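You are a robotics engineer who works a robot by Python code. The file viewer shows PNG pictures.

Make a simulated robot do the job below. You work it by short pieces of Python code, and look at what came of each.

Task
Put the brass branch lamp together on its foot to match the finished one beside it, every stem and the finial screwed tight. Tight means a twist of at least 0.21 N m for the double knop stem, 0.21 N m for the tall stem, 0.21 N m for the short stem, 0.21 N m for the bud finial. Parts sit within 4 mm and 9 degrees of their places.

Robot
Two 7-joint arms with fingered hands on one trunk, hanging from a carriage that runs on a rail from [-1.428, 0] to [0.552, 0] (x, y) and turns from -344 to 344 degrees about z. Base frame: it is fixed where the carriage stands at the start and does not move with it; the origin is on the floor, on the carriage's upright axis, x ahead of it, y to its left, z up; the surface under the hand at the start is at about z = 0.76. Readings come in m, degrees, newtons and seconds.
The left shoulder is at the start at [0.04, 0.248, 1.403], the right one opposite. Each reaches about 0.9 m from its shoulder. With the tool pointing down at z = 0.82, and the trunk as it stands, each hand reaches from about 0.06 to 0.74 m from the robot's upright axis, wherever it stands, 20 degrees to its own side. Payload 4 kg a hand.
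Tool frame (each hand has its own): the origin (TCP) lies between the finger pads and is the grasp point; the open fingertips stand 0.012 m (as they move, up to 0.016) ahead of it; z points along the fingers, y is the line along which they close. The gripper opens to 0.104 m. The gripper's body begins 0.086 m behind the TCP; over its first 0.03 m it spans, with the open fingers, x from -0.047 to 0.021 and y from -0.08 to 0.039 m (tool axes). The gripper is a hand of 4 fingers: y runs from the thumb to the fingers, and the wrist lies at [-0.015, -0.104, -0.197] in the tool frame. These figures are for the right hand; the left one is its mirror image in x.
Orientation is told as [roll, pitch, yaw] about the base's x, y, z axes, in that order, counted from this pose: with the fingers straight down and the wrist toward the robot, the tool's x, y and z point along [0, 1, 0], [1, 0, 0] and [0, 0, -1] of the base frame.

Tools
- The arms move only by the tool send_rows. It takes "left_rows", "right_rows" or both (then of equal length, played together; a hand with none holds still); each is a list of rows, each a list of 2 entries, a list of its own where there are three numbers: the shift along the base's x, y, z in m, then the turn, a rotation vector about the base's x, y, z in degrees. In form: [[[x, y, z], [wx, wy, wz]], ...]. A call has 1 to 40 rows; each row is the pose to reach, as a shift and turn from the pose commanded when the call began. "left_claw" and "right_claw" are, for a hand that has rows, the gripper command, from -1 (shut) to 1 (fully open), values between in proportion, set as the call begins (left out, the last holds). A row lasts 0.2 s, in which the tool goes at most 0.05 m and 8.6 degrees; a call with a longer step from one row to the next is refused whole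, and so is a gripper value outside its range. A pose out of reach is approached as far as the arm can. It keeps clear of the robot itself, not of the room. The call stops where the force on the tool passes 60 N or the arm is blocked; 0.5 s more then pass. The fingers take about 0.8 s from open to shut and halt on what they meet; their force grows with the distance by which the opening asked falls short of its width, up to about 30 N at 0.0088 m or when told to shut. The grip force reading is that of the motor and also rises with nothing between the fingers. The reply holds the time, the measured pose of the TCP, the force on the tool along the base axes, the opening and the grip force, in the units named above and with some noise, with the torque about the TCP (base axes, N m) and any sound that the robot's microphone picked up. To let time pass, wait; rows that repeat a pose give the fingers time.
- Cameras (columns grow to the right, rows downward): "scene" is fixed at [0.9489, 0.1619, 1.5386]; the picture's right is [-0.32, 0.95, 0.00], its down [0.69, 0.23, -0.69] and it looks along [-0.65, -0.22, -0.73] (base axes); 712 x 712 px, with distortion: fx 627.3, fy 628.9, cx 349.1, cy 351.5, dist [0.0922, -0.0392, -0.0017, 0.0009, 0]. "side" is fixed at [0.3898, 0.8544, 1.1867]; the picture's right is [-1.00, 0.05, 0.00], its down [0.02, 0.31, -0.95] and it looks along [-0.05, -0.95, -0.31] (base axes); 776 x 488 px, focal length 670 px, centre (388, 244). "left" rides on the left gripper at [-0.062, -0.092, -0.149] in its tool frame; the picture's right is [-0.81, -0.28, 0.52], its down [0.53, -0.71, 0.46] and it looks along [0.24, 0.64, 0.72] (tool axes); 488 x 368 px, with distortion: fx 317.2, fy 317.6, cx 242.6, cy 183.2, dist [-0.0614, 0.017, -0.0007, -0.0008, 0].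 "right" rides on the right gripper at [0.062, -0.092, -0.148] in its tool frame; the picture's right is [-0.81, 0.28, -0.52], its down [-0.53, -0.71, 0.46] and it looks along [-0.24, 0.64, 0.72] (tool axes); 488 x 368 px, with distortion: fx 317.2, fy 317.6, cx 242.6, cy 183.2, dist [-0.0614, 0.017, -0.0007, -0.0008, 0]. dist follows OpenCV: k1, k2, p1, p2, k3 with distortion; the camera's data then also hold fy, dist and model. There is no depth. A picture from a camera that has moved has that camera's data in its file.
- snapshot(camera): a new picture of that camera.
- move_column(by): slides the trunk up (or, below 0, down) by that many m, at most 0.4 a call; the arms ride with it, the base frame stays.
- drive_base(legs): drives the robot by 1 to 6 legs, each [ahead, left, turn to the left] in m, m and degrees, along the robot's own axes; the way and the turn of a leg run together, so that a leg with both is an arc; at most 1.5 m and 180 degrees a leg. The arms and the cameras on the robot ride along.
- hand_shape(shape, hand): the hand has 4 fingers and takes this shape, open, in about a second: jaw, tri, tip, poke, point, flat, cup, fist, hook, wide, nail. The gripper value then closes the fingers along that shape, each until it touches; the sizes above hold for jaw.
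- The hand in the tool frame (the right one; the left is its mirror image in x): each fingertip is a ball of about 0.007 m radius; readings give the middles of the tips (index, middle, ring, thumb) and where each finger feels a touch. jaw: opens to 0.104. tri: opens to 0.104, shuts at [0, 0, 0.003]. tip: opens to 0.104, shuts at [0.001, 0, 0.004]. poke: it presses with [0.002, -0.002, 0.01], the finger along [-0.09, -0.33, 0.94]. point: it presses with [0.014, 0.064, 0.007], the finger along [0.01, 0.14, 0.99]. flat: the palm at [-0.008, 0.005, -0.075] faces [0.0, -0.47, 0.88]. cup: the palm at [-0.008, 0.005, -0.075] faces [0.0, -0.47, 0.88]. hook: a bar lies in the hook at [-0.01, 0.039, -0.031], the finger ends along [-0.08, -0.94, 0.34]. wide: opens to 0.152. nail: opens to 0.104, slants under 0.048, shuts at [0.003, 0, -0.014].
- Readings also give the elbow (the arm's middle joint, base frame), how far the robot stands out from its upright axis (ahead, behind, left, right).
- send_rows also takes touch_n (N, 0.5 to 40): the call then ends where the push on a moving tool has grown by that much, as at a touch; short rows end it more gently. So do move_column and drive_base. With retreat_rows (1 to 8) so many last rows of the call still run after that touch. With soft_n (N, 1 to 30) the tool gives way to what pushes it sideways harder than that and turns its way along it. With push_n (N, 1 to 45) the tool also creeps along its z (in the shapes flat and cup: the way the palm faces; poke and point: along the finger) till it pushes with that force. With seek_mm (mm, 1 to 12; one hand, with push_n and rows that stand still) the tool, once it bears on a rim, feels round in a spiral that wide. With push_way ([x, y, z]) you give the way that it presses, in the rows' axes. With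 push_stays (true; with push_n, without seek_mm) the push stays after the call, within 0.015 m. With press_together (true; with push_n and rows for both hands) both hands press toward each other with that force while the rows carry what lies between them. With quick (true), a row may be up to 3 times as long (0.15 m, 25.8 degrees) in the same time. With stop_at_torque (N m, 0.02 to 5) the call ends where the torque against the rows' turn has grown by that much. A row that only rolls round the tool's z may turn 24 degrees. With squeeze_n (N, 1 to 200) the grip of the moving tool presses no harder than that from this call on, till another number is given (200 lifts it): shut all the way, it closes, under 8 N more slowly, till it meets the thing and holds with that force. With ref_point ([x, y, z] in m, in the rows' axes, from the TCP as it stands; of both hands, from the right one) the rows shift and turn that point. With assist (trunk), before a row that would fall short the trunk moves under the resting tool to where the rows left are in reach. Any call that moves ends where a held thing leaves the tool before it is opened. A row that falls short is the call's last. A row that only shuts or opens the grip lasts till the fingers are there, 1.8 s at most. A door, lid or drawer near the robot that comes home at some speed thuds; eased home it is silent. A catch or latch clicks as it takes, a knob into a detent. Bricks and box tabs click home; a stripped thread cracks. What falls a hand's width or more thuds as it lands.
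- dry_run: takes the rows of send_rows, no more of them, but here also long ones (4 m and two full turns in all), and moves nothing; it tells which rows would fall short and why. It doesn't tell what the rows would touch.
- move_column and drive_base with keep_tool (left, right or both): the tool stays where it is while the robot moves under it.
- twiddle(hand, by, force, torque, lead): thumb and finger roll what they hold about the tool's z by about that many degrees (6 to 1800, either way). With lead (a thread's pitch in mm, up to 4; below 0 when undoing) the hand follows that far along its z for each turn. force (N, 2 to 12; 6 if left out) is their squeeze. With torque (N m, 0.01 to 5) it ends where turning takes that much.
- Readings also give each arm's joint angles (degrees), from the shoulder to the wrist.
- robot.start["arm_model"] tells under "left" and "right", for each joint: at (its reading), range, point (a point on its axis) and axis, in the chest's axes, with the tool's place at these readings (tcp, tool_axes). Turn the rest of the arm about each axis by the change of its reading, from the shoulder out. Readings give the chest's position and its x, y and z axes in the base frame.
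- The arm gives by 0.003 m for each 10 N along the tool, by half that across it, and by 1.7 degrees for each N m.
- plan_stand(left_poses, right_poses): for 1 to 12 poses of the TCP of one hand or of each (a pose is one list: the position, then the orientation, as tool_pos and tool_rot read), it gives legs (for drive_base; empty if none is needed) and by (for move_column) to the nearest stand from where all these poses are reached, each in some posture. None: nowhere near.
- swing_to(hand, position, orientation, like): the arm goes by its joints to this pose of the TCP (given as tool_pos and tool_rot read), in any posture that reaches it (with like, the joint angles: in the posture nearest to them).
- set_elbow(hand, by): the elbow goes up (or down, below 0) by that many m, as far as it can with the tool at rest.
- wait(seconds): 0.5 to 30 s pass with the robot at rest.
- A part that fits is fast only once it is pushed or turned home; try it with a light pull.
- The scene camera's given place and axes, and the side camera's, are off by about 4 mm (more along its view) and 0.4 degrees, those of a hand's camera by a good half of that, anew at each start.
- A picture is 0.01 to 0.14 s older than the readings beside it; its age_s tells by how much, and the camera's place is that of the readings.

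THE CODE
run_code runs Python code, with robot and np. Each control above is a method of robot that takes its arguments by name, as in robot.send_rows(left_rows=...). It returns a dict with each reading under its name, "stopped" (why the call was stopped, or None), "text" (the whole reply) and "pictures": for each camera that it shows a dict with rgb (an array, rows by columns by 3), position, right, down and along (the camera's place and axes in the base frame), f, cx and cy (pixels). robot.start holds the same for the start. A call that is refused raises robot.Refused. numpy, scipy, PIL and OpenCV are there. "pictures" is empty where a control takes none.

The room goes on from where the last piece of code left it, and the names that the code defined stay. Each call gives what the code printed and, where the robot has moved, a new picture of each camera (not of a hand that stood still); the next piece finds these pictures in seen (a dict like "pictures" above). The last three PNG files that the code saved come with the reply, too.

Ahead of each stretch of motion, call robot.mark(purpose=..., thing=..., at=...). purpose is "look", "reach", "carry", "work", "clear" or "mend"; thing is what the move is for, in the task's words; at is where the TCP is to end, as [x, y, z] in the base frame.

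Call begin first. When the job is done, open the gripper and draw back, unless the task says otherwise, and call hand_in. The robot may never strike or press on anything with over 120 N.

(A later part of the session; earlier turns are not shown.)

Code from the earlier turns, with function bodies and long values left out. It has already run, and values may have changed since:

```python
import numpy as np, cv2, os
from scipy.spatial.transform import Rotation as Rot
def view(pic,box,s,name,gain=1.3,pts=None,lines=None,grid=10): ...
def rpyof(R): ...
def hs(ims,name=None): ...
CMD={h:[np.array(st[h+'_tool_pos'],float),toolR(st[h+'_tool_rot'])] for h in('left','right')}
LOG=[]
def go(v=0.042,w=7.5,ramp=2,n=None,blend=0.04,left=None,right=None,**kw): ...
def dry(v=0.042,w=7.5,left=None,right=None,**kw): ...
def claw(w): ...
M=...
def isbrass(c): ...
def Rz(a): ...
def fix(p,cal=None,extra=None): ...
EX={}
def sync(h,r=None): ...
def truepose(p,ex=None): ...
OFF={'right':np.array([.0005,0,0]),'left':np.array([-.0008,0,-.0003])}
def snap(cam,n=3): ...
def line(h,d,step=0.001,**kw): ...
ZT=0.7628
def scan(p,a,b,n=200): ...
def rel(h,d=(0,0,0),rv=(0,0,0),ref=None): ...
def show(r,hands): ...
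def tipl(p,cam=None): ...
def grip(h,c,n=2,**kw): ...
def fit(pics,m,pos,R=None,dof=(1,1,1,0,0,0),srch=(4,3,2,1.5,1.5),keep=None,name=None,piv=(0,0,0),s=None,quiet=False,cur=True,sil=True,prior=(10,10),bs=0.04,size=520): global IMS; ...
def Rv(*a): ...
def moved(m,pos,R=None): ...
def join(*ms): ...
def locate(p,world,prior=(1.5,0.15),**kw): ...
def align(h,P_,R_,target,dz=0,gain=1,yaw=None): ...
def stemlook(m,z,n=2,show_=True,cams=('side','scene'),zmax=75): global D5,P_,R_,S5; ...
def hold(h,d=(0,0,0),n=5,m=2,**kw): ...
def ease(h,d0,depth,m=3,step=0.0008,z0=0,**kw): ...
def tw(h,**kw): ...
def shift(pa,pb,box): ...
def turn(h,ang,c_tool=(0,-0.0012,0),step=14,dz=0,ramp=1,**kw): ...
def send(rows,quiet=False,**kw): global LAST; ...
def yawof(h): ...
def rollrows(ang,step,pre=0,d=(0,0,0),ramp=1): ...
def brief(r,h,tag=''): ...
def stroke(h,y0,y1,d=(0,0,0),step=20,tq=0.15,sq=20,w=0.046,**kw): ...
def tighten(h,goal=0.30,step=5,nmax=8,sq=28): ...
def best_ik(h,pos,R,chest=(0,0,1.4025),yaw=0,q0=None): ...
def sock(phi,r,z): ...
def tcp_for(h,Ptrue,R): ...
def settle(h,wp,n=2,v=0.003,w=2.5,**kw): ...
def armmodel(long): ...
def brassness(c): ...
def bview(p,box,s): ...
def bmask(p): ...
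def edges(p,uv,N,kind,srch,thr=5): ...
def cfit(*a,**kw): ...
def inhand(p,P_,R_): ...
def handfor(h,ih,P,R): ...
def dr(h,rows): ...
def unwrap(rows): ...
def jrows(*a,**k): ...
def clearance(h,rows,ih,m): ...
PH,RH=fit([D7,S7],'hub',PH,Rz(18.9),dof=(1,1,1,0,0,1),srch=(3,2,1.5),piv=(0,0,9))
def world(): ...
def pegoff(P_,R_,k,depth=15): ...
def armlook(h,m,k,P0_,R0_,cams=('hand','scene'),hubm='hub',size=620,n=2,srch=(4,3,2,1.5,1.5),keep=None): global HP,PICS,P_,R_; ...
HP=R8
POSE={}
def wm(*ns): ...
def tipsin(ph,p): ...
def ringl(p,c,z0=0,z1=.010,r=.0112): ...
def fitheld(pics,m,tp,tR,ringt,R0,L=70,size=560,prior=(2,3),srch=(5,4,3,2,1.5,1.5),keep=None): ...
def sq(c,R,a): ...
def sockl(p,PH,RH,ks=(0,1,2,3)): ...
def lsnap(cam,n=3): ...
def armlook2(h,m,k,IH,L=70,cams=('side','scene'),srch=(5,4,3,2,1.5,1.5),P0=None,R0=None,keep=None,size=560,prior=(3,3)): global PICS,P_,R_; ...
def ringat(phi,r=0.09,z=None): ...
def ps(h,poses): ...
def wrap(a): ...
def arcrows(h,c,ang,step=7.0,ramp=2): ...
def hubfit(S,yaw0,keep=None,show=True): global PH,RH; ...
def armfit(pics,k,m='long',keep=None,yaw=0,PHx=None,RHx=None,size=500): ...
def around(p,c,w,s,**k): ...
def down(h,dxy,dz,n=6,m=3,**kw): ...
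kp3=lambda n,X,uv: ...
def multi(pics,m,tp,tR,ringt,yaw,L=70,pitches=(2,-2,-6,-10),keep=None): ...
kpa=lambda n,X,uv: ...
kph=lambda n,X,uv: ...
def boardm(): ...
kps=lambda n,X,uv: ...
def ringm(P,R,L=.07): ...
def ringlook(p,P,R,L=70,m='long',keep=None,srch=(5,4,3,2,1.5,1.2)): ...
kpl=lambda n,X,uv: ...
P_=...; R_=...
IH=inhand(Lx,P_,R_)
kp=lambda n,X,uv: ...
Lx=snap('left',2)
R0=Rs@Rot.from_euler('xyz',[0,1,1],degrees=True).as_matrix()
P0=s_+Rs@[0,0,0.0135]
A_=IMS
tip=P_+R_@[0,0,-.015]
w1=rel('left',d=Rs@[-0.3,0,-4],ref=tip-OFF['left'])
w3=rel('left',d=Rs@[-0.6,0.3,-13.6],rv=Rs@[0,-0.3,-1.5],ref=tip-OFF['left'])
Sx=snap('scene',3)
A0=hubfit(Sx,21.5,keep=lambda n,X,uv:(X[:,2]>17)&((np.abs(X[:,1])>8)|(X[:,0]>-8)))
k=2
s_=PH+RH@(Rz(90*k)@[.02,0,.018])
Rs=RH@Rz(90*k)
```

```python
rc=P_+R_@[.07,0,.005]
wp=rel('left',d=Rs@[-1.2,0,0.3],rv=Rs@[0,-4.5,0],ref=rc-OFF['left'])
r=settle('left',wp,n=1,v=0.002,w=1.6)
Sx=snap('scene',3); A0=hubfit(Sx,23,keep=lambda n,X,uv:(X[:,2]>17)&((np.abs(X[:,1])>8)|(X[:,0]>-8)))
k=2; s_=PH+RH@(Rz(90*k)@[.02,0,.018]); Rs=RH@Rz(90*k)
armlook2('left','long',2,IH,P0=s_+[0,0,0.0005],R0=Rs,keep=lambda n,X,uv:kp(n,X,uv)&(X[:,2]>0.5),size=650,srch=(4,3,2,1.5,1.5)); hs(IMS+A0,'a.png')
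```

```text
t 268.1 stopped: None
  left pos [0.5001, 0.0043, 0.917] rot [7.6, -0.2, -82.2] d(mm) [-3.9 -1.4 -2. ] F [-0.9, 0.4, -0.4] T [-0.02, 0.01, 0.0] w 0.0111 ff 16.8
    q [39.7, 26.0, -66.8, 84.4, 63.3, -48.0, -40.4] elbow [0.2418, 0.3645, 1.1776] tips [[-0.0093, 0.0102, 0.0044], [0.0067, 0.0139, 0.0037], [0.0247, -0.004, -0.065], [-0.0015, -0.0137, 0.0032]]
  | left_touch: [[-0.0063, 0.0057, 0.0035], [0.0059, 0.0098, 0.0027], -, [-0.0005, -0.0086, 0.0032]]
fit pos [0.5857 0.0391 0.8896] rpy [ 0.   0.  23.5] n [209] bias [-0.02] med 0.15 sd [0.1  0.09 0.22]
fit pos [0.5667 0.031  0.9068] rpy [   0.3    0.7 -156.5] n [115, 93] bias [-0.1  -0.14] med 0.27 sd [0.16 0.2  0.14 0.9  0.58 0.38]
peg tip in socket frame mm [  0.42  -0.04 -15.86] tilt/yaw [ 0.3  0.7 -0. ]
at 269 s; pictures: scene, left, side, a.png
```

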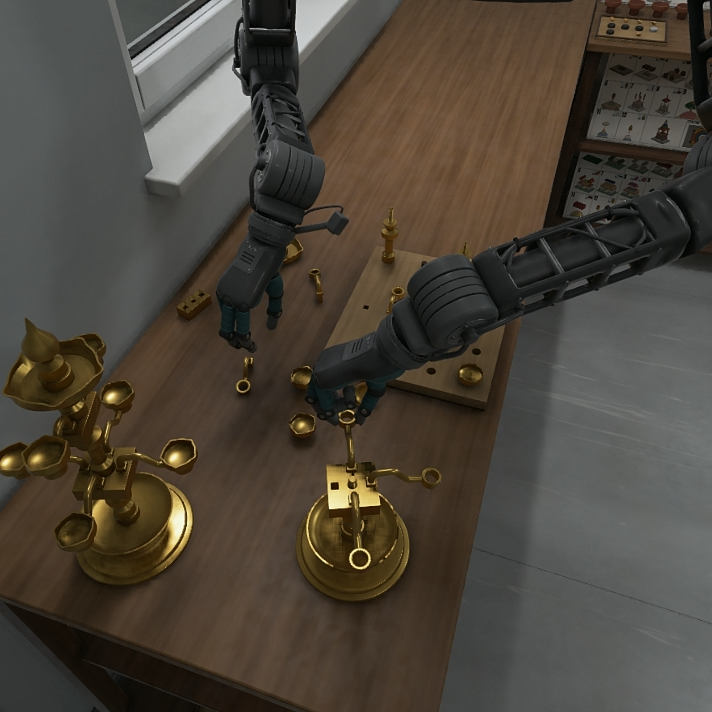

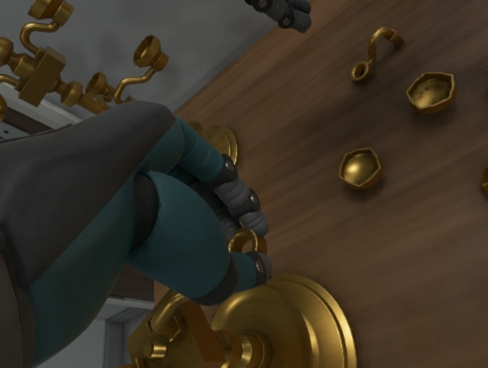

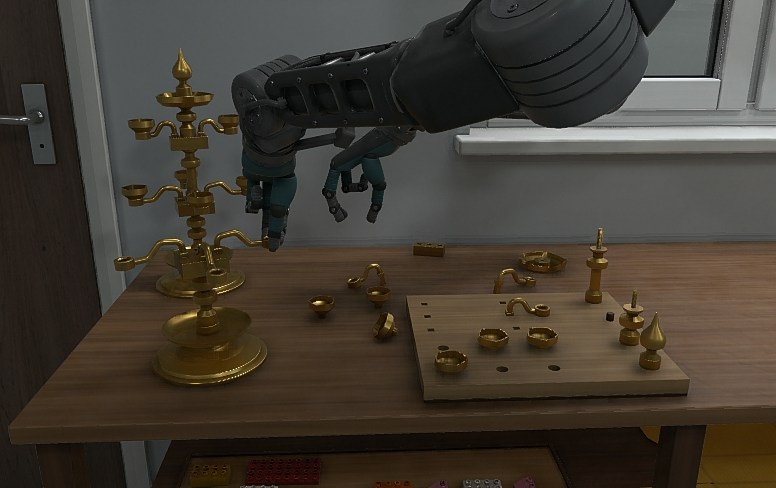

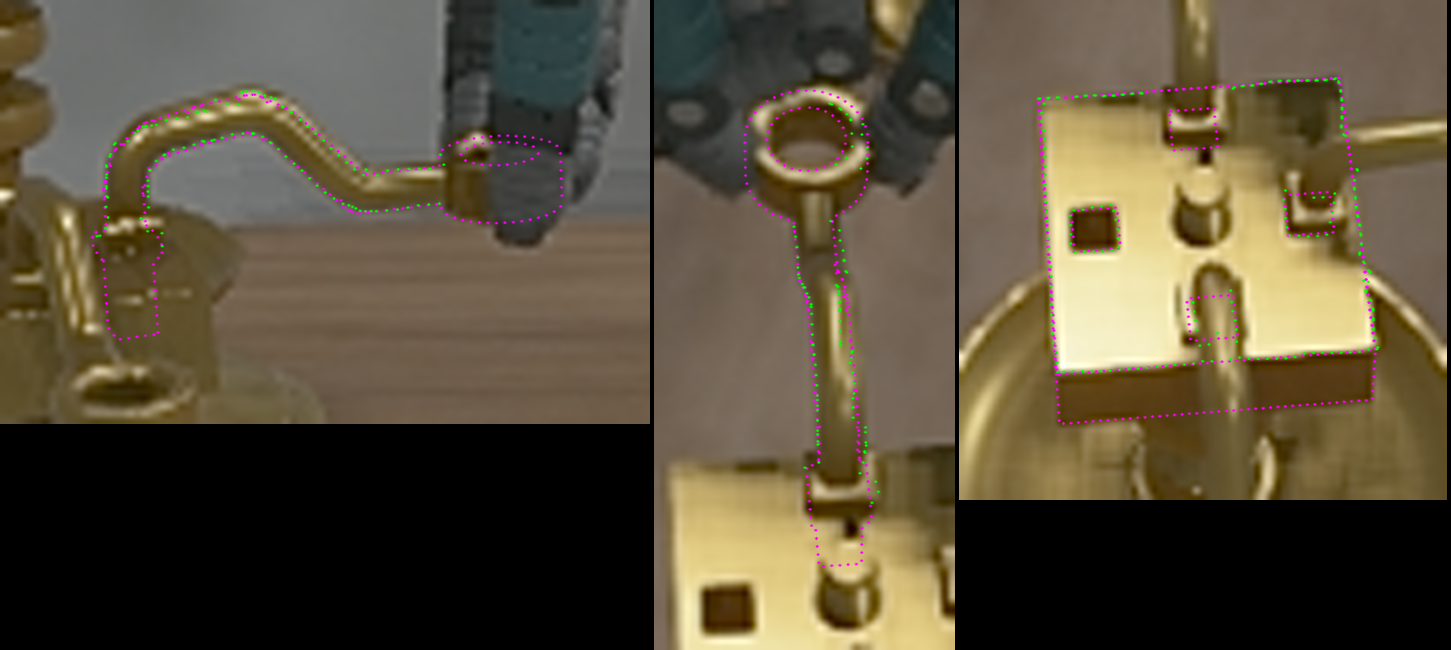

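```python
last=None
for rr in LOG:
    p=np.array(rr['right_tool_pos'])
    if last is None or np.linalg.norm(p-last)>0.03:
        print(rr['clock'],p,rr['right_tool_rot'],rr['right_joint angles'],rr['right_elbow'],rr['stands out'][3]); last=p
print()
last=None
for rr in LOG:
    p=np.array(rr['left_tool_pos'])
    if last is None or np.linalg.norm(p-last)>0.03:
        print(rr['clock'],p,rr['left_tool_rot'],rr['left_joint angles'],rr['left_elbow'],rr['stands out'][2]); last=p
```

```text
0.9 [ 0.4327 -0.1588  1.0369] [0.0, 0.0, 0.0] [-6.8, 8.5, -17.2, 130.1, -5.9, -85.9, 18.6] [0.0316, -0.2883, 1.0803] 0.35
6.0 [ 0.4369 -0.3142  0.8292] [0.0, 0.0, 0.0] [-15.2, 22.1, -5.1, 99.5, 13.0, -45.4, 11.6] [-0.0095, -0.3679, 1.1027] 0.435
7.3 [ 0.4361 -0.3146  0.7792] [0.0, 0.0, 0.0] [-12.9, 20.2, -6.9, 89.5, 12.2, -37.7, 10.3] [0.002, -0.3549, 1.0972] 0.422
14.6 [0.586  0.0405 0.8425] [-0.2, -0.2, 19.7] [31.3, -1.6, -48.9, 54.7, 5.0, -44.5, 29.2] [0.2248, -0.2158, 1.1378] 0.316
26.3 [ 0.2282 -0.1922  0.8334] [0.1, -0.3, 2.4] [-28.2, 48.0, -43.6, 121.6, -29.7, -51.8, 75.1] [-0.0495, -0.4748, 1.19] 0.556
149.6 [ 0.2293 -0.1943  0.7759] [0.1, -0.3, 2.4] [-35.1, 33.1, -31.5, 109.8, -32.2, -39.1, 64.0] [-0.0987, -0.41, 1.1545] 0.492
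155.3 [0.5831 0.039  0.9364] [0.0, 0.0, 20.1] [31.1, 3.2, -46.8, 74.2, 8.5, -60.4, 26.9] [0.2294, -0.2448, 1.1356] 0.322
160.8 [0.5882 0.0422 0.9062] [0.1, -0.9, 19.1] [30.8, 1.3, -47.1, 67.9, 5.9, -54.7, 28.4] [0.2219, -0.2351, 1.1336] 0.319
164.9 [0.426  0.0559 0.8282] [0.2, 0.0, 6.3] [8.5, 3.5, -53.5, 83.1, -20.5, -61.2, 55.0] [0.1071, -0.241, 1.0822] 0.321
166.1 [0.4259 0.0542 0.7802] [0.3, 0.0, 6.3] [9.7, 1.6, -54.3, 72.3, -23.1, -53.5, 59.7] [0.1095, -0.2317, 1.089] 0.319
171.9 [0.418  0.0405 0.8112] [-0.3, -0.2, -11.7] [5.7, -1.2, -51.1, 78.2, -31.7, -67.9, 71.5] [0.0932, -0.2154, 1.0809] 0.316
173.4 [0.4165 0.0312 0.7758] [-0.1, -5.3, -12.9] [5.3, -1.4, -52.8, 70.7, -39.9, -62.0, 81.3] [0.088, -0.2142, 1.0795] 0.316
177.0 [0.417  0.0297 0.8261] [-0.1, -5.3, -12.8] [4.0, 1.1, -52.6, 82.3, -36.9, -68.9, 75.0] [0.0798, -0.2269, 1.0804] 0.319
183.5 [0.5521 0.1251 0.9372] [9.9, 76.0, -156.4] [54.8, -0.8, -100.1, 70.4, 16.4, -62.1, -97.9] [0.2993, -0.2134, 1.2131] 0.307
196.8 [ 0.3904 -0.1666  0.9002] [0.0, 0.1, -19.6] [-16.8, 13.7, -25.0, 117.0, -23.3, -71.5, 51.3] [-0.0262, -0.3142, 1.0952] 0.382

0.9 [0.5807 0.3027 0.9955] [0.0, 0.0, 0.0] [13.3, 26.5, -11.1, 98.4, 20.2, -69.7, 14.6] [0.136, 0.3889, 1.126] 0.461
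6.0 [ 0.028  -0.0054  0.9245] [0.2, 0.1, -29.9] [-49.1, 28.9, -62.6, 128.0, -58.7, -54.1, 47.5] [-0.1746, 0.3805, 1.1998] 0.456
26.3 [ 0.0284 -0.0058  0.8724] [0.1, 0.2, -29.9] [-46.2, 27.3, -60.3, 119.4, -58.5, -49.0, 52.4] [-0.1668, 0.3731, 1.1841] 0.448
32.8 [0.5834 0.0397 0.9183] [0.1, 0.1, -20.0] [26.5, 11.7, -42.1, 79.8, 13.2, -58.0, 21.0] [0.2074, 0.2945, 1.1296] 0.373
74.2 [0.5843 0.0406 0.8795] [0.2, 0.1, 49.9] [37.8, -4.3, -54.6, 52.4, -8.8, -85.3, 98.8] [0.2509, 0.1995, 1.1603] 0.313
149.6 [0.1472 0.1003 0.8964] [0.8, 0.5, -90.1] [42.1, 60.2, -112.0, 131.6, 21.4, -30.5, 3.4] [0.1566, 0.514, 1.2602] 0.588
196.8 [0.098  0.0142 0.8102] [0.5, 0.4, -80.2] [18.0, 41.5, -101.4, 114.2, -4.7, -36.4, 24.4] [0.1152, 0.4416, 1.1529] 0.511
208.0 [0.4975 0.0081 0.9418] [10.0, -0.1, -56.2] [49.8, 31.4, -83.3, 97.1, 34.1, -45.9, 16.9] [0.2659, 0.3906, 1.2176] 0.46
220.5 [0.5564 0.1244 0.9218] [2.8, -1.5, -146.9] [64.0, 0.9, -83.1, 13.2, 106.0, -92.8, -139.9] [0.3328, 0.2231, 1.2672] 0.307
227.7 [ 0.2137 -0.0743  0.8089] [0.4, 0.5, -88.1] [29.4, 24.6, -95.1, 98.1, 29.7, -36.7, -2.7] [0.1911, 0.3575, 1.1363] 0.421
234.7 [ 0.2742 -0.0763  0.8084] [0.2, 0.1, -89.0] [36.5, 22.2, -96.1, 91.0, 44.1, -32.9, -11.9] [0.224, 0.3412, 1.1497] 0.41
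243.1 [0.2549 0.0005 0.8059] [0.3, 0.2, -10.0] [-9.4, 20.7, -61.9, 102.9, -32.5, -61.3, 65.2] [0.0025, 0.3373, 1.0924] 0.409
247.9 [ 0.2375 -0.0439  0.7998] [0.5, 0.2, -14.6] [-8.8, 15.5, -65.1, 97.9, -34.8, -60.1, 63.2] [0.0048, 0.3048, 1.0859] 0.378
253.2 [ 0.2379 -0.0443  0.834 ] [0.4, 0.2, -14.6] [-8.9, 16.8, -65.4, 104.7, -33.0, -65.0, 60.1] [0.001, 0.3144, 1.0865] 0.383
257.1 [0.4979 0.0016 0.9393] [11.1, 2.1, -80.4] [40.3, 26.9, -67.2, 90.6, 54.0, -50.7, -31.1] [0.2432, 0.3681, 1.1819] 0.448
at 269 s; pictures: none, as the robot has not moved
```

```python
robot.mark(purpose='clear',thing='long arm in the square hub',at=list(map(float,CMD['left'][0]+[0,0,0.03])))
r=grip('left',claw(0.032),2)
rD=POSE['D'][0]+POSE['D'][1]@[.07,0,.005]; print(rD)
OFF['left']=np.array([-0.002,0.0002,-0.0018])
p0=CMD['left'][0].copy(); pD=np.r_[rD[:2],ZT+0.028]-OFF['left']
pathD=[(p0+[0,0,0.035],None,0.02),((0.27,0.0,0.90),(0,0,-78),0.1),((0.15,-0.185,0.86),(0,0,-78),0.05),(pD+[0.003,0,0.02],(0,0,-78),0.015),(pD,(0,0,-78))]
dry(left=pathD)
robot.mark(purpose='reach',thing='long arm on the table',at=list(map(float,pD-[0,0,0.015])))
r=go(left=pathD)
Lx=snap('left',2); Dx=snap('side',3); Sx=snap('scene',3)
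A0=hubfit(Sx,23.5,keep=lambda n,X,uv:(X[:,2]>17))
for k in (0,1,2): armfit([Sx,lsnap('side',2)],k,keep=lambda n,X,uv:(X[:,0]>15)|(n=='scene'))
rc2,tp,tR=ringlook(Lx,*POSE['D'])
hs(IMS+[around(Sx,rD,30,8,lines=tipsin(Lx,Sx)),around(Dx,rD,30,8,lines=tipsin(Lx,Dx))],'a.png')
```

```text
t 269.9 stopped: None
  left pos [0.5, 0.0047, 0.9169] rot [7.7, -0.1, -82.2] d(mm) [-4.  -1.  -2.1] F [0.7, -0.5, -0.2] T [-0.03, -0.01, 0.04] w 0.0329 ff 0.1
    q [39.6, 26.1, -66.8, 84.5, 63.2, -48.0, -40.3] elbow [0.2454, 0.3654, 1.1785] tips [[-0.0089, 0.0229, 0.0035], [0.0081, 0.0233, 0.0032], [0.0246, -0.0076, -0.0563], [-0.0003, -0.0233, 0.0025]]
  | left_mean force: [-0.15, -0.05, -0.18]
  | right_mean force: [0.1, -0.1, -0.09]
[ 0.0964 -0.201   0.7667]
16 rows: every row is in reach
t 273.6 stopped: None
  left pos [0.0945, -0.2017, 0.7921] rot [0.5, 0.2, -78.0] d(mm) [-3.9 -0.5 -0.5] F [0.3, -0.8, 0.5] T [0.03, -0.01, 0.02] w 0.0329 ff 0.1
    q [0.6, 4.2, -83.7, 84.5, -4.3, -44.1, 8.0] elbow [0.0464, 0.2433, 1.0777] tips [[-0.0089, 0.0229, 0.0035], [0.0081, 0.0233, 0.0032], [0.0246, -0.0076, -0.0563], [-0.0003, -0.0233, 0.0025]]
fit pos [0.5854 0.039  0.8896] rpy [ 0.   0.  23.4] n [229] bias [0.1] med 0.16 sd [0.1  0.09 0.22]
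0 origin [0.6 0.3 0.1] rpy [ 1.8  3.  -1.3] ring [0.6696 0.0735 0.9141]
1 origin [ 0.6 -0.1 -0.3] rpy [ 0.4  2.7 -0.1] ring [0.5495 0.1226 0.9141]
2 origin [ 0.4 -0.1 -0. ] rpy [-1.2  2.1  0.2] ring [0.5022 0.0027 0.9151]
ring in tool [-0.8 -0.7 24.1] shift [-0.7  0.6  0. ]
at 274 s; pictures: scene, left, side, a.png
```

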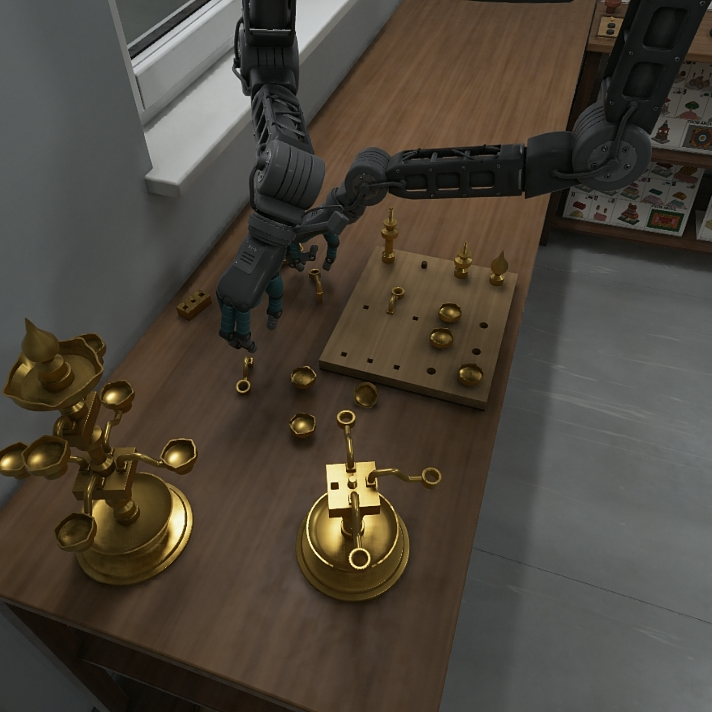

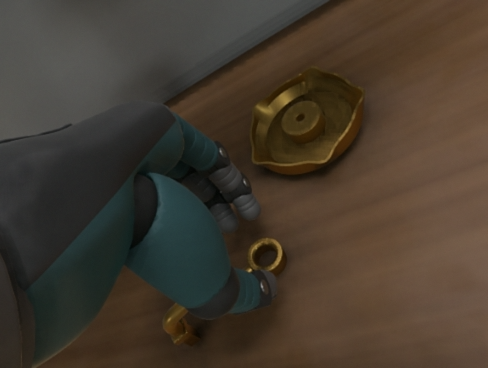

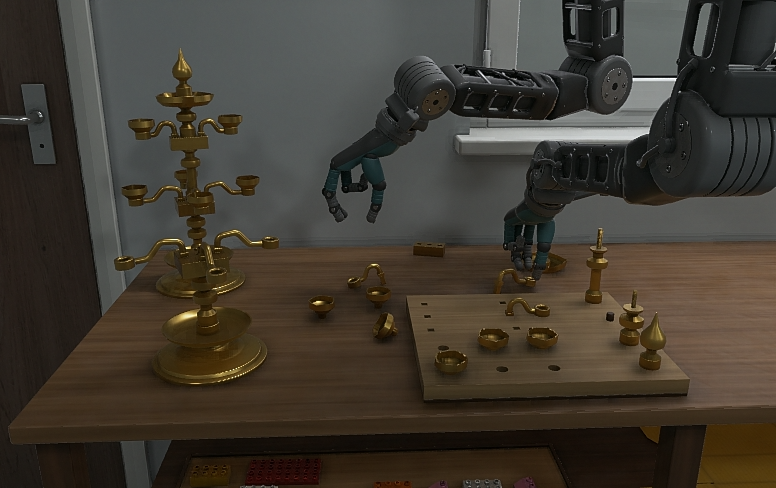

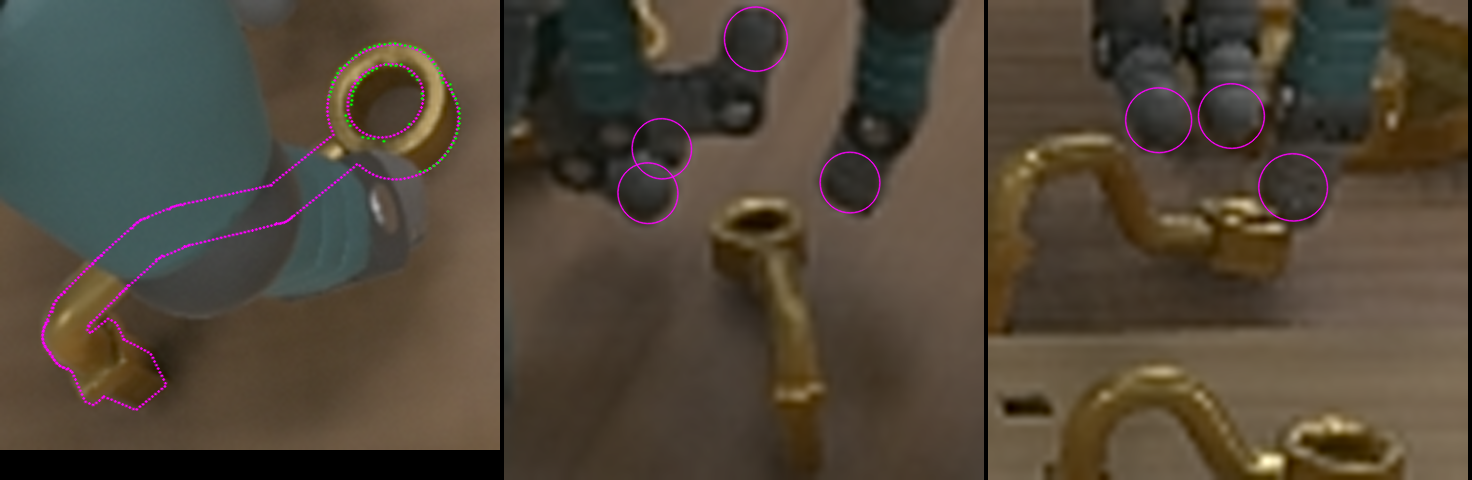

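```python
kpl=lambda n,X,uv:((X[:,0]>63)|(X[:,0]<8)) if n=='left' else (X[:,2]>-8) if n=='side' else np.ones(len(X),bool)
for dz in (0,0.003):
    P_,R_=fit([Dx,Sx,Lx],'long',POSE['D'][0]+[-0.001,0.001,dz],POSE['D'][1],dof=(1,1,1,1,1,1),piv=(70,0,5),srch=(3,2,1.5,1.2),prior=(3,3),size=520,keep=kpl,name='a.png')
    rc=P_+R_@[.07,0,.005]; print(rc,'in tool',np.round(tR.T@(rc-tp)*1000,1))
    V=np.vstack(M['long']['prims'])@R_.T+P_; print('lowest ring',V[np.vstack(M['long']['prims'])[:,0]>.05][:,2].min(),'peg',V[np.vstack(M['long']['prims'])[:,0]<.01][:,2].min())
```

```text
fit pos [ 0.1564 -0.1669  0.7775] rpy [   3.6   12.6 -151.2] n [122, 78, 163] bias [-0.19 -0.02  0.11] med 0.25 sd [0.11 0.12 0.2  0.42 0.43 0.19]
[ 0.0954 -0.2001  0.7671] in tool [-1.  -1.  23.7]
lowest ring 0.759666109224652 peg 0.7618436786547426
fit pos [ 0.1565 -0.1668  0.7768] rpy [  -0.1   11.8 -151.4] n [120, 80, 154] bias [-0.13  0.07  0.2 ] med 0.26 sd [0.11 0.12 0.21 0.43 0.37 0.21]
[ 0.0955 -0.2001  0.7674] in tool [-1.  -1.  23.4]
lowest ring 0.7602348244322517 peg 0.7613796112463129
at 274 s; pictures: a.png
```

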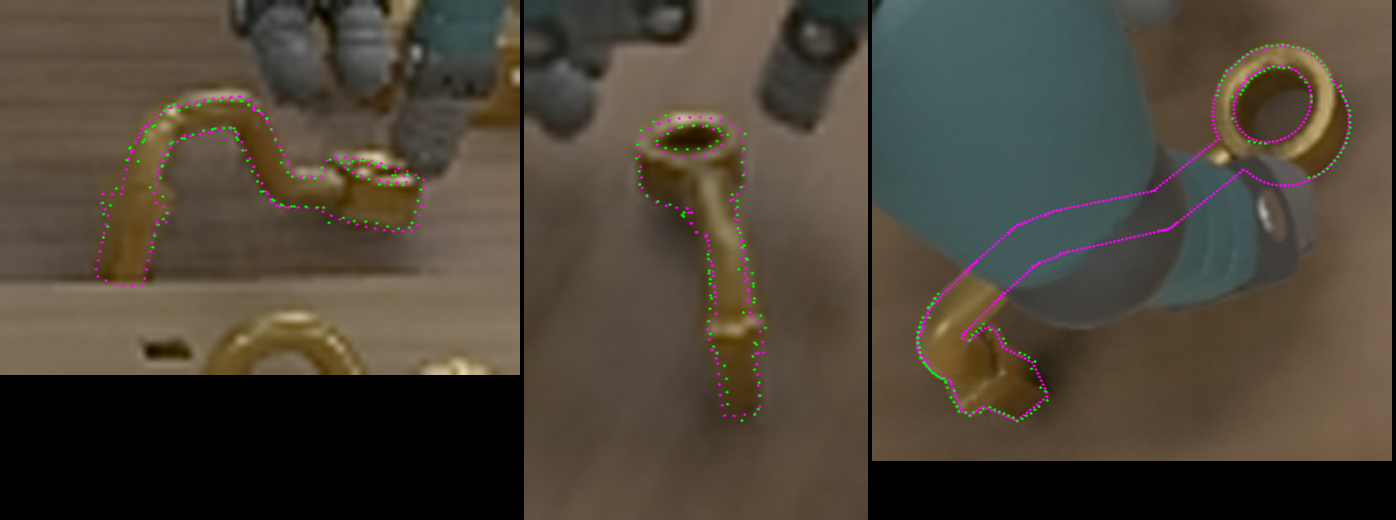

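```python
POSE['D']=(P_,R_)
r=down('left',(-0.3,0),18.3,n=7,left_claw=claw(0.028))
print('tips down:',r.get('left_touch'),r['left_force'])
Lx=snap('left',2); rc2,tp,tR=ringlook(Lx,*POSE['D'])
```

```text
t 275.5 stopped: None
  left pos [0.094, -0.2018, 0.7719] rot [0.5, 0.2, -78.0] d(mm) [-4.1 -0.6 -2.4] F [-0.7, -0.5, 1.3] T [-0.04, 0.02, 0.04] w 0.0271 ff 0.1
    q [0.5, 3.2, -83.5, 80.2, -4.6, -40.6, 8.2] elbow [0.0472, 0.2356, 1.0805] tips [[-0.0074, 0.0199, 0.0038], [0.0081, 0.0209, 0.0035], [0.0255, -0.0077, -0.0553], [-0.0004, -0.022, 0.0029]]
  | left_touch: [[-0.0127, 0.0212, 0.0125], -, -, -]
tips down: [[-0.0127, 0.0212, 0.0125], None, None, None] [-0.7, -0.5, 1.3]
ring in tool [-1.1 -1.6  5.1] shift [-0.7  0.4  0. ]
at 276 s; pictures: scene, left, side
```

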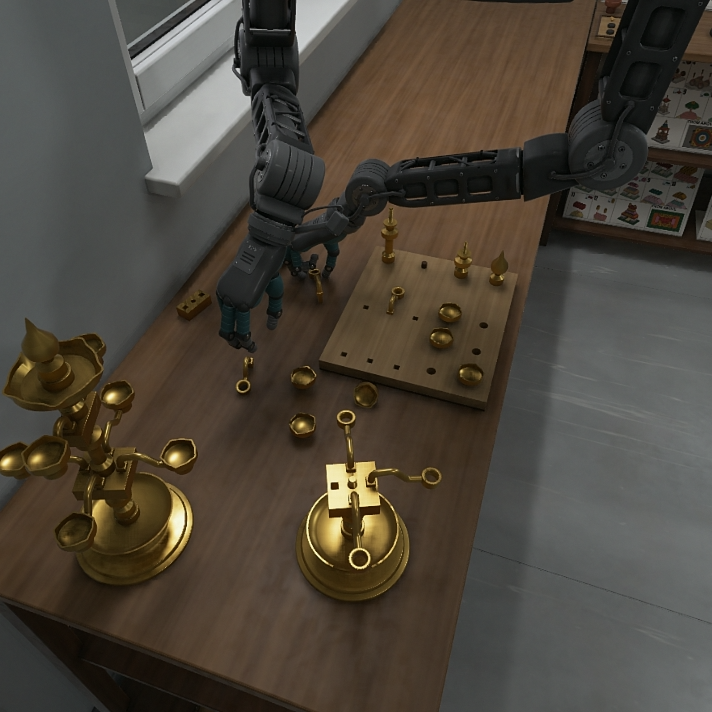

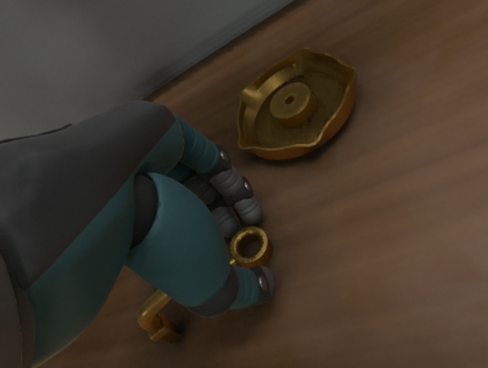

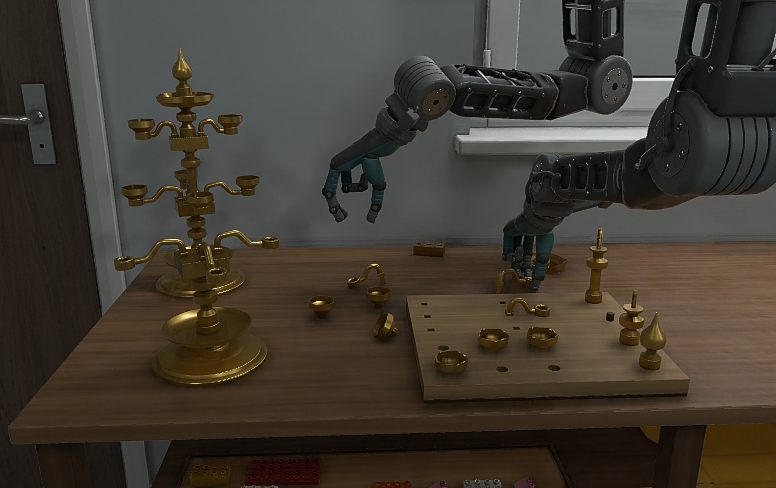

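```python
r=grip('left',-1,6,squeeze_n=14)
t=r.get('left_touch')
ok=t is not None and all(t[i] is not None and 0.001<t[i][2]<0.0075 for i in(0,1,3))
print('ok',ok)
if ok:
    robot.mark(purpose='carry',thing='long arm to the square hub',at=[0.622,-0.043,0.922])
    rows=np.zeros((7,6)); rows[:,2]=np.cumsum([1,3,6,8,9,8,5])/1000
    r=send({'left':rows})
Lx=snap('left',2); Dx=snap('side',3); Sx=snap('scene',3)
tp,tR=truepose(Lx)
hs([view(Lx,(100,170,330,368),2.5,None,grid=0),around(Sx,tp+[.03,.015,-.01],35,7),around(Dx,tp+[.03,.015,-.01],35,7)],'a.png')
```

```text
t 277.5 stopped: None
  left pos [0.0937, -0.2014, 0.7717] rot [0.4, 0.1, -78.0] d(mm) [-4.4 -0.2 -2.6] F [-0.8, 0.0, 1.8] T [-0.06, -0.01, 0.0] w 0.0127 ff 13.9
    q [0.5, 3.3, -83.5, 80.3, -4.6, -40.4, 8.2] elbow [0.0448, 0.2373, 1.0795] tips [[-0.0096, 0.0127, 0.0041], [0.0079, 0.0129, 0.0037], [0.0249, -0.0046, -0.0632], [-0.0002, -0.015, 0.0038]]
  | left_mean force: [-0.04, -0.3, 2.03]
  | left_touch: [[-0.0059, 0.0084, 0.005], [0.0071, 0.0092, 0.0039], -, [0.0007, -0.0105, 0.0021]]
  | right_mean force: [0.1, 0.05, -0.2]
ok True
t 279.4 stopped: None
  left pos [0.0947, -0.2, 0.8116] rot [0.4, 0.1, -78.0] d(mm) [-3.4  1.2 -2.7] F [-0.4, 0.5, -0.5] T [-0.05, 0.02, -0.02] w 0.0126 ff 14.1
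    q [1.3, 5.3, -84.4, 88.8, -3.7, -47.2, 8.5] elbow [0.0501, 0.2479, 1.0802] tips [[-0.0085, 0.0118, 0.0047], [0.0079, 0.0129, 0.0037], [0.0255, -0.0051, -0.0657], [0.0, -0.0149, 0.0035]]
  | left_touch: [[-0.0048, 0.0082, 0.0051], [0.0072, 0.0093, 0.0045], -, [0.0005, -0.0108, 0.0028]]
at 279 s; pictures: scene, left, side, a.png
```

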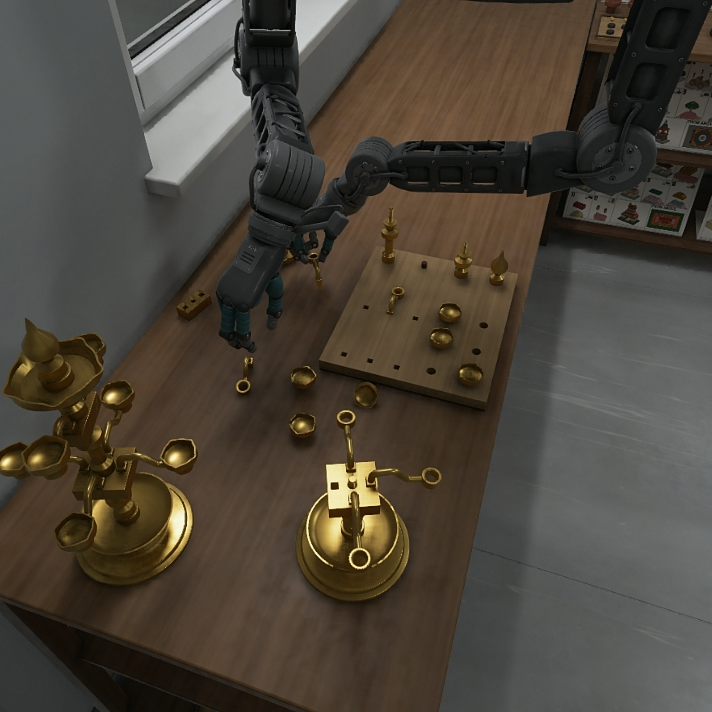

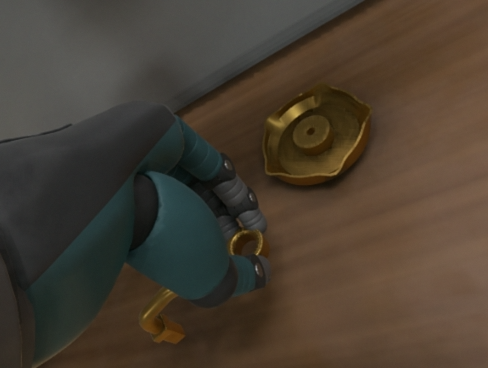

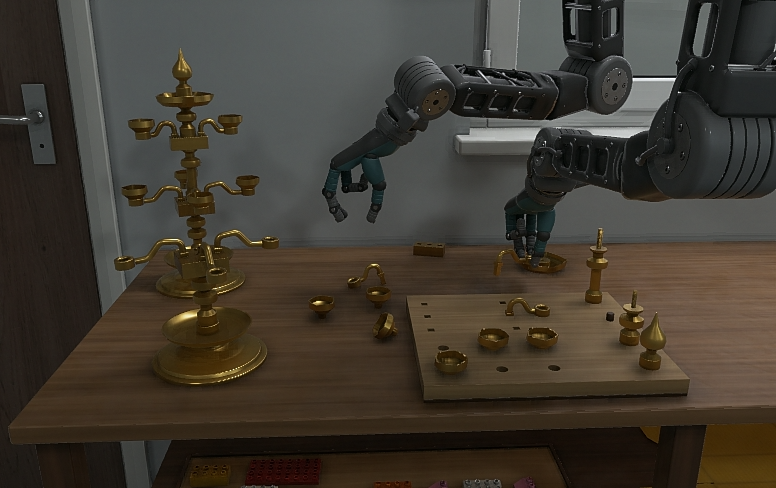

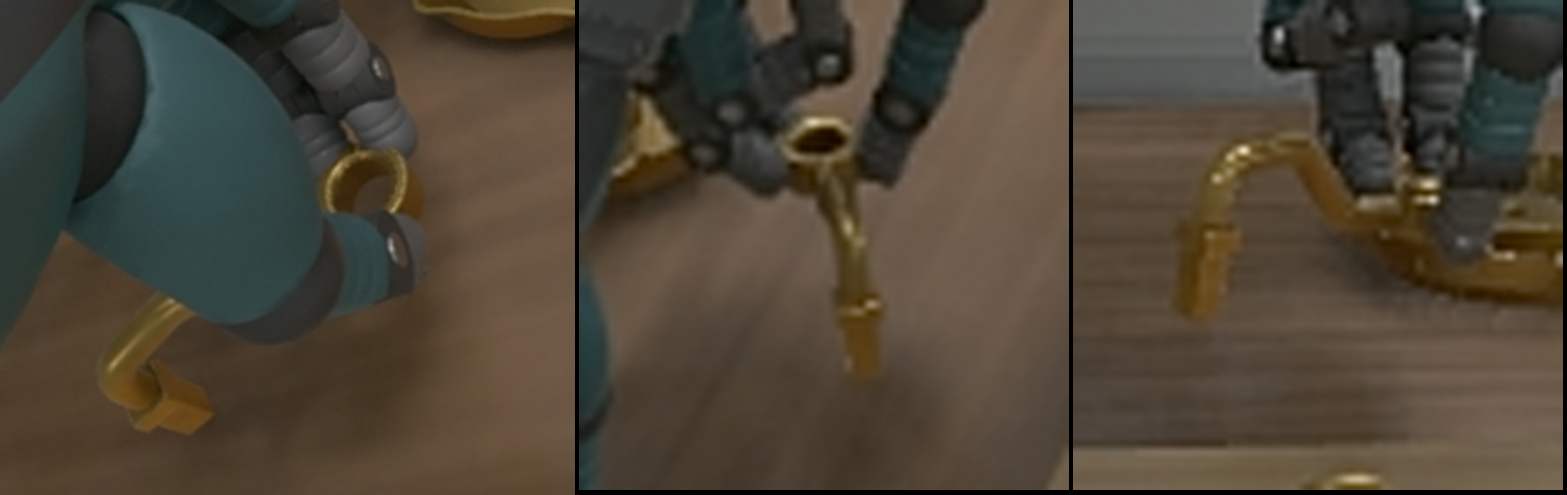

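```python
R0=Rot.from_euler('xyz',[0,4,-150],degrees=True).as_matrix(); rc=tp+tR@[0.0,-0.0005,0.004]
kpl=lambda n,X,uv:((X[:,0]>63)|(X[:,0]<14)) if n=='left' else (X[:,0]<40) if n=='side' else np.ones(len(X),bool)
P_,R_=fit([Dx,Sx,Lx],'long',rc-R0@[.07,0,.005],R0,dof=(1,1,1,1,1,1),piv=(70,0,5),srch=(6,4,3,2,1.5,1.2),prior=(2,5),size=520,keep=kpl,name='a.png')
IH=inhand(Lx,P_,R_); print('ring',(IH[0]+IH[1]@[.07,0,.005])*1000,Rot.from_matrix(IH[1]).as_euler('xyz',degrees=True))
k=3; s_=PH+RH@(Rz(90*k)@[.02,0,.018]); Rs=RH@Rz(90*k)
OFF['left']=np.array([-0.0035,0.0,-0.002])
wp=handfor('left',IH,s_+[0,0,0.022],Rs); print(wp[0],rpyof(wp[1]))
p0=CMD['left'][0].copy()
path=[(p0+[0.05,0.01,0.04],None,0.04),((0.27,-0.01,0.90),(0,0,-55),0.08),((0.50,-0.05,0.99),(0,0,-10),0.06),(wp[0]+[0,0,0.03],wp[1],0.025),wp]
dry(left=path,v=0.034,w=6)
print(best_ik('left',wp[0],wp[1],q0=[37.8,-4.3,-54.6,52.4,-8.8,-85.3,60]))
```

```text
fit pos [ 0.1588 -0.1671  0.8109] rpy [  -0.3    7.3 -151.5] n [83, 91, 146] bias [ 0.1   0.1  -0.05] med 0.23 sd [0.12 0.17 0.22 0.3  0.28 0.19]
ring [ 1.1499 -0.2214  5.6045] [179.6405  -6.9355 163.5118]
[ 0.6246 -0.0442  0.9423] [-6.5514 -2.3089  6.9841]
22 rows: every row is in reach
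[ 37.  -1. -50.  65.  -3. -63.  61.] e 0.0000 0.0 elbow [0.249 0.217 1.154]
at 279 s; pictures: scene, side, a.png
```

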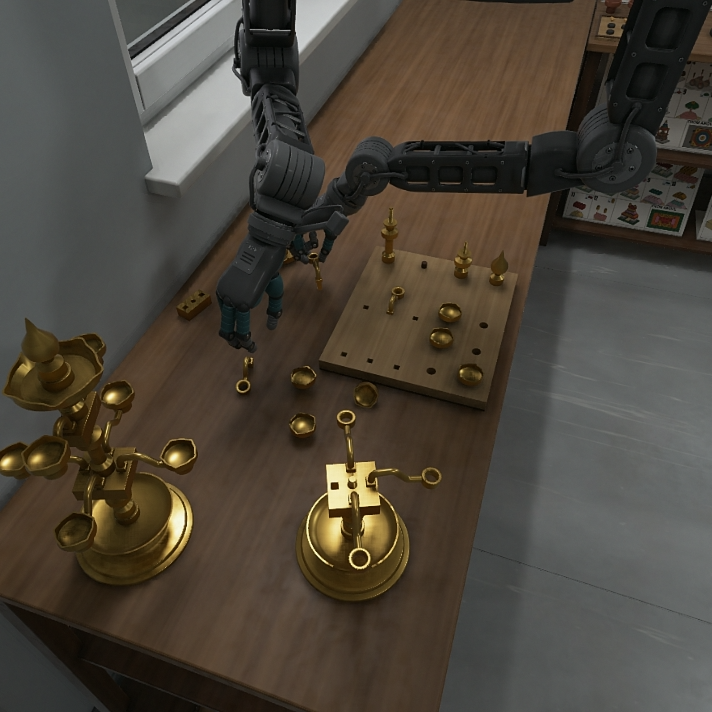

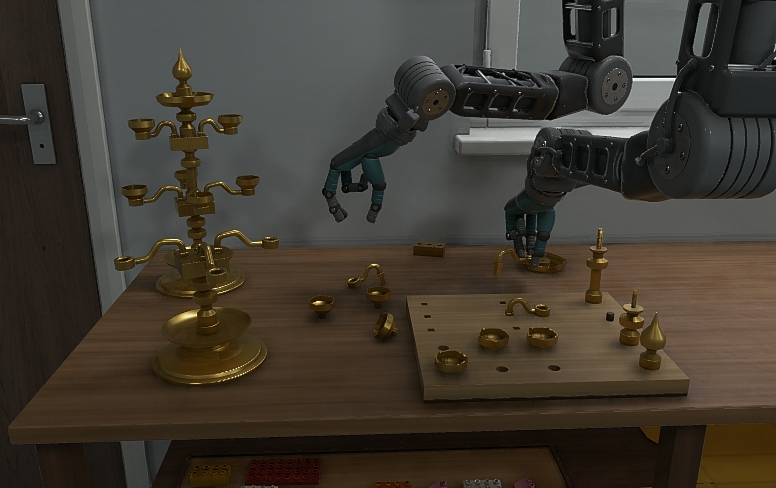

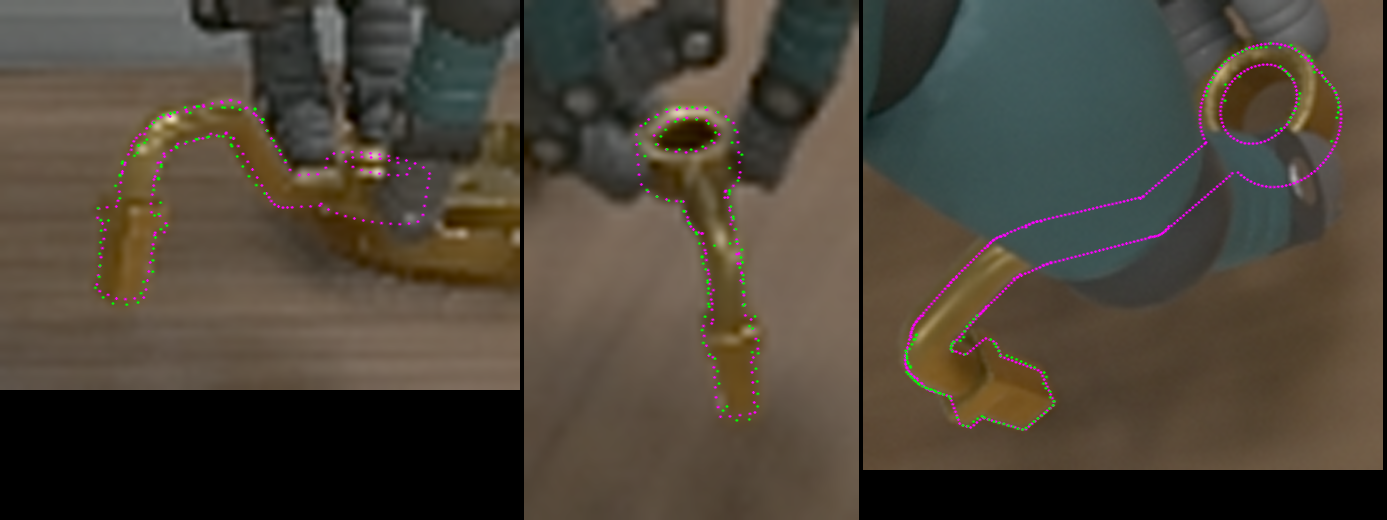

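```python
wp=handfor('left',IH,s_+[0,0,0.032],Rs)
path=[(p0+[0.05,0.015,0.04],None,0.04),((0.27,0.015,0.90),(0,0,-55),0.08),((0.50,-0.02,0.995),(0,0,-10),0.06),(wp[0]+[0,0,0.025],wp[1],0.02),wp]
r=go(left=path,v=0.034,w=6)
def armlook3(h,m,k,IH,P0=None,R0=None,L=70,srch=(5,4,3,2,1.5,1.2),zmin=-20,cams=('hand','scene'),hubm='hub',size=560,kph=None):
    global P_,R_,PICS,HP
    PICS=[]; A=[]
    for c in cams:
        p=snap(h,2) if c=='hand' else lsnap(c,3); PICS.append(p)
        if c=='hand':
            if HP is not None and HP['name']==h and np.linalg.norm(HP['cmd'][0]-p['cmd'][0])<0.04: EX[id(p)]=EX.get(id(HP),np.zeros(6)).copy()
            HP=p; locate(p,hubw(),prior=(2,0.2),srch=(5,4,3,2,1.5),size=450); A=IMS[:1]
    if P0 is None: tp,tR=truepose(HP); P0=tp+tR@IH[0]; R0=tR@IH[1]
    kp_=lambda n,X,uv:(X[:,2]>zmin)&(((X[:,0]>L-7)|(X[:,0]<14)) if n==h else (X[:,0]<L-15))
    P_,R_=fit(PICS,m,P0,R0,dof=(1,1,1,1,1,1),piv=(L,0,5),srch=srch,prior=(2,4),size=size,keep=kph or kp_); hs(A+IMS,'a.png')
    pegoff(P_,R_,k)
hubw=lambda: moved('hub',PH,RH)
HP=None
armlook3('left','long',3,IH)
```

```text
t 284.5 stopped: None
  left pos [0.6216, -0.0453, 0.9515] rot [-6.1, -2.1, 6.9] d(mm) [-3.  -1.1 -0.8] F [-0.7, 0.6, -0.7] T [-0.03, 0.01, -0.02] w 0.0126 ff 14.0
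    q [35.5, -2.0, -48.3, 66.3, -4.5, -64.7, 59.1] elbow [0.2426, 0.2141, 1.1516] tips [[-0.0085, 0.0118, 0.0047], [0.0079, 0.0129, 0.0037], [0.0255, -0.0051, -0.0657], [0.0, -0.0149, 0.0035]]
  | left_touch: [[-0.0052, 0.0076, 0.0043], [0.0072, 0.009, 0.0037], -, [0.0014, -0.0096, 0.0034]]
hand true-cmd mm [-4.8 -1.6 -2.2] true-read [-1.8 -0.4 -1.4] rot [0.19 0.04 0.1 ]
fit pos [0.5929 0.0191 0.9387] rpy [ -0.7  -0.7 -66.3] n [173, 99] bias [0.09 0.17] med 0.22 sd [0.21 0.1  0.29 0.32 0.26 0.2 ]
peg tip in socket frame mm [ 1.4  -1.2  16.08] tilt/yaw [-0.7 -0.7  0.3]
at 285 s; pictures: scene, left, side, a.png
```

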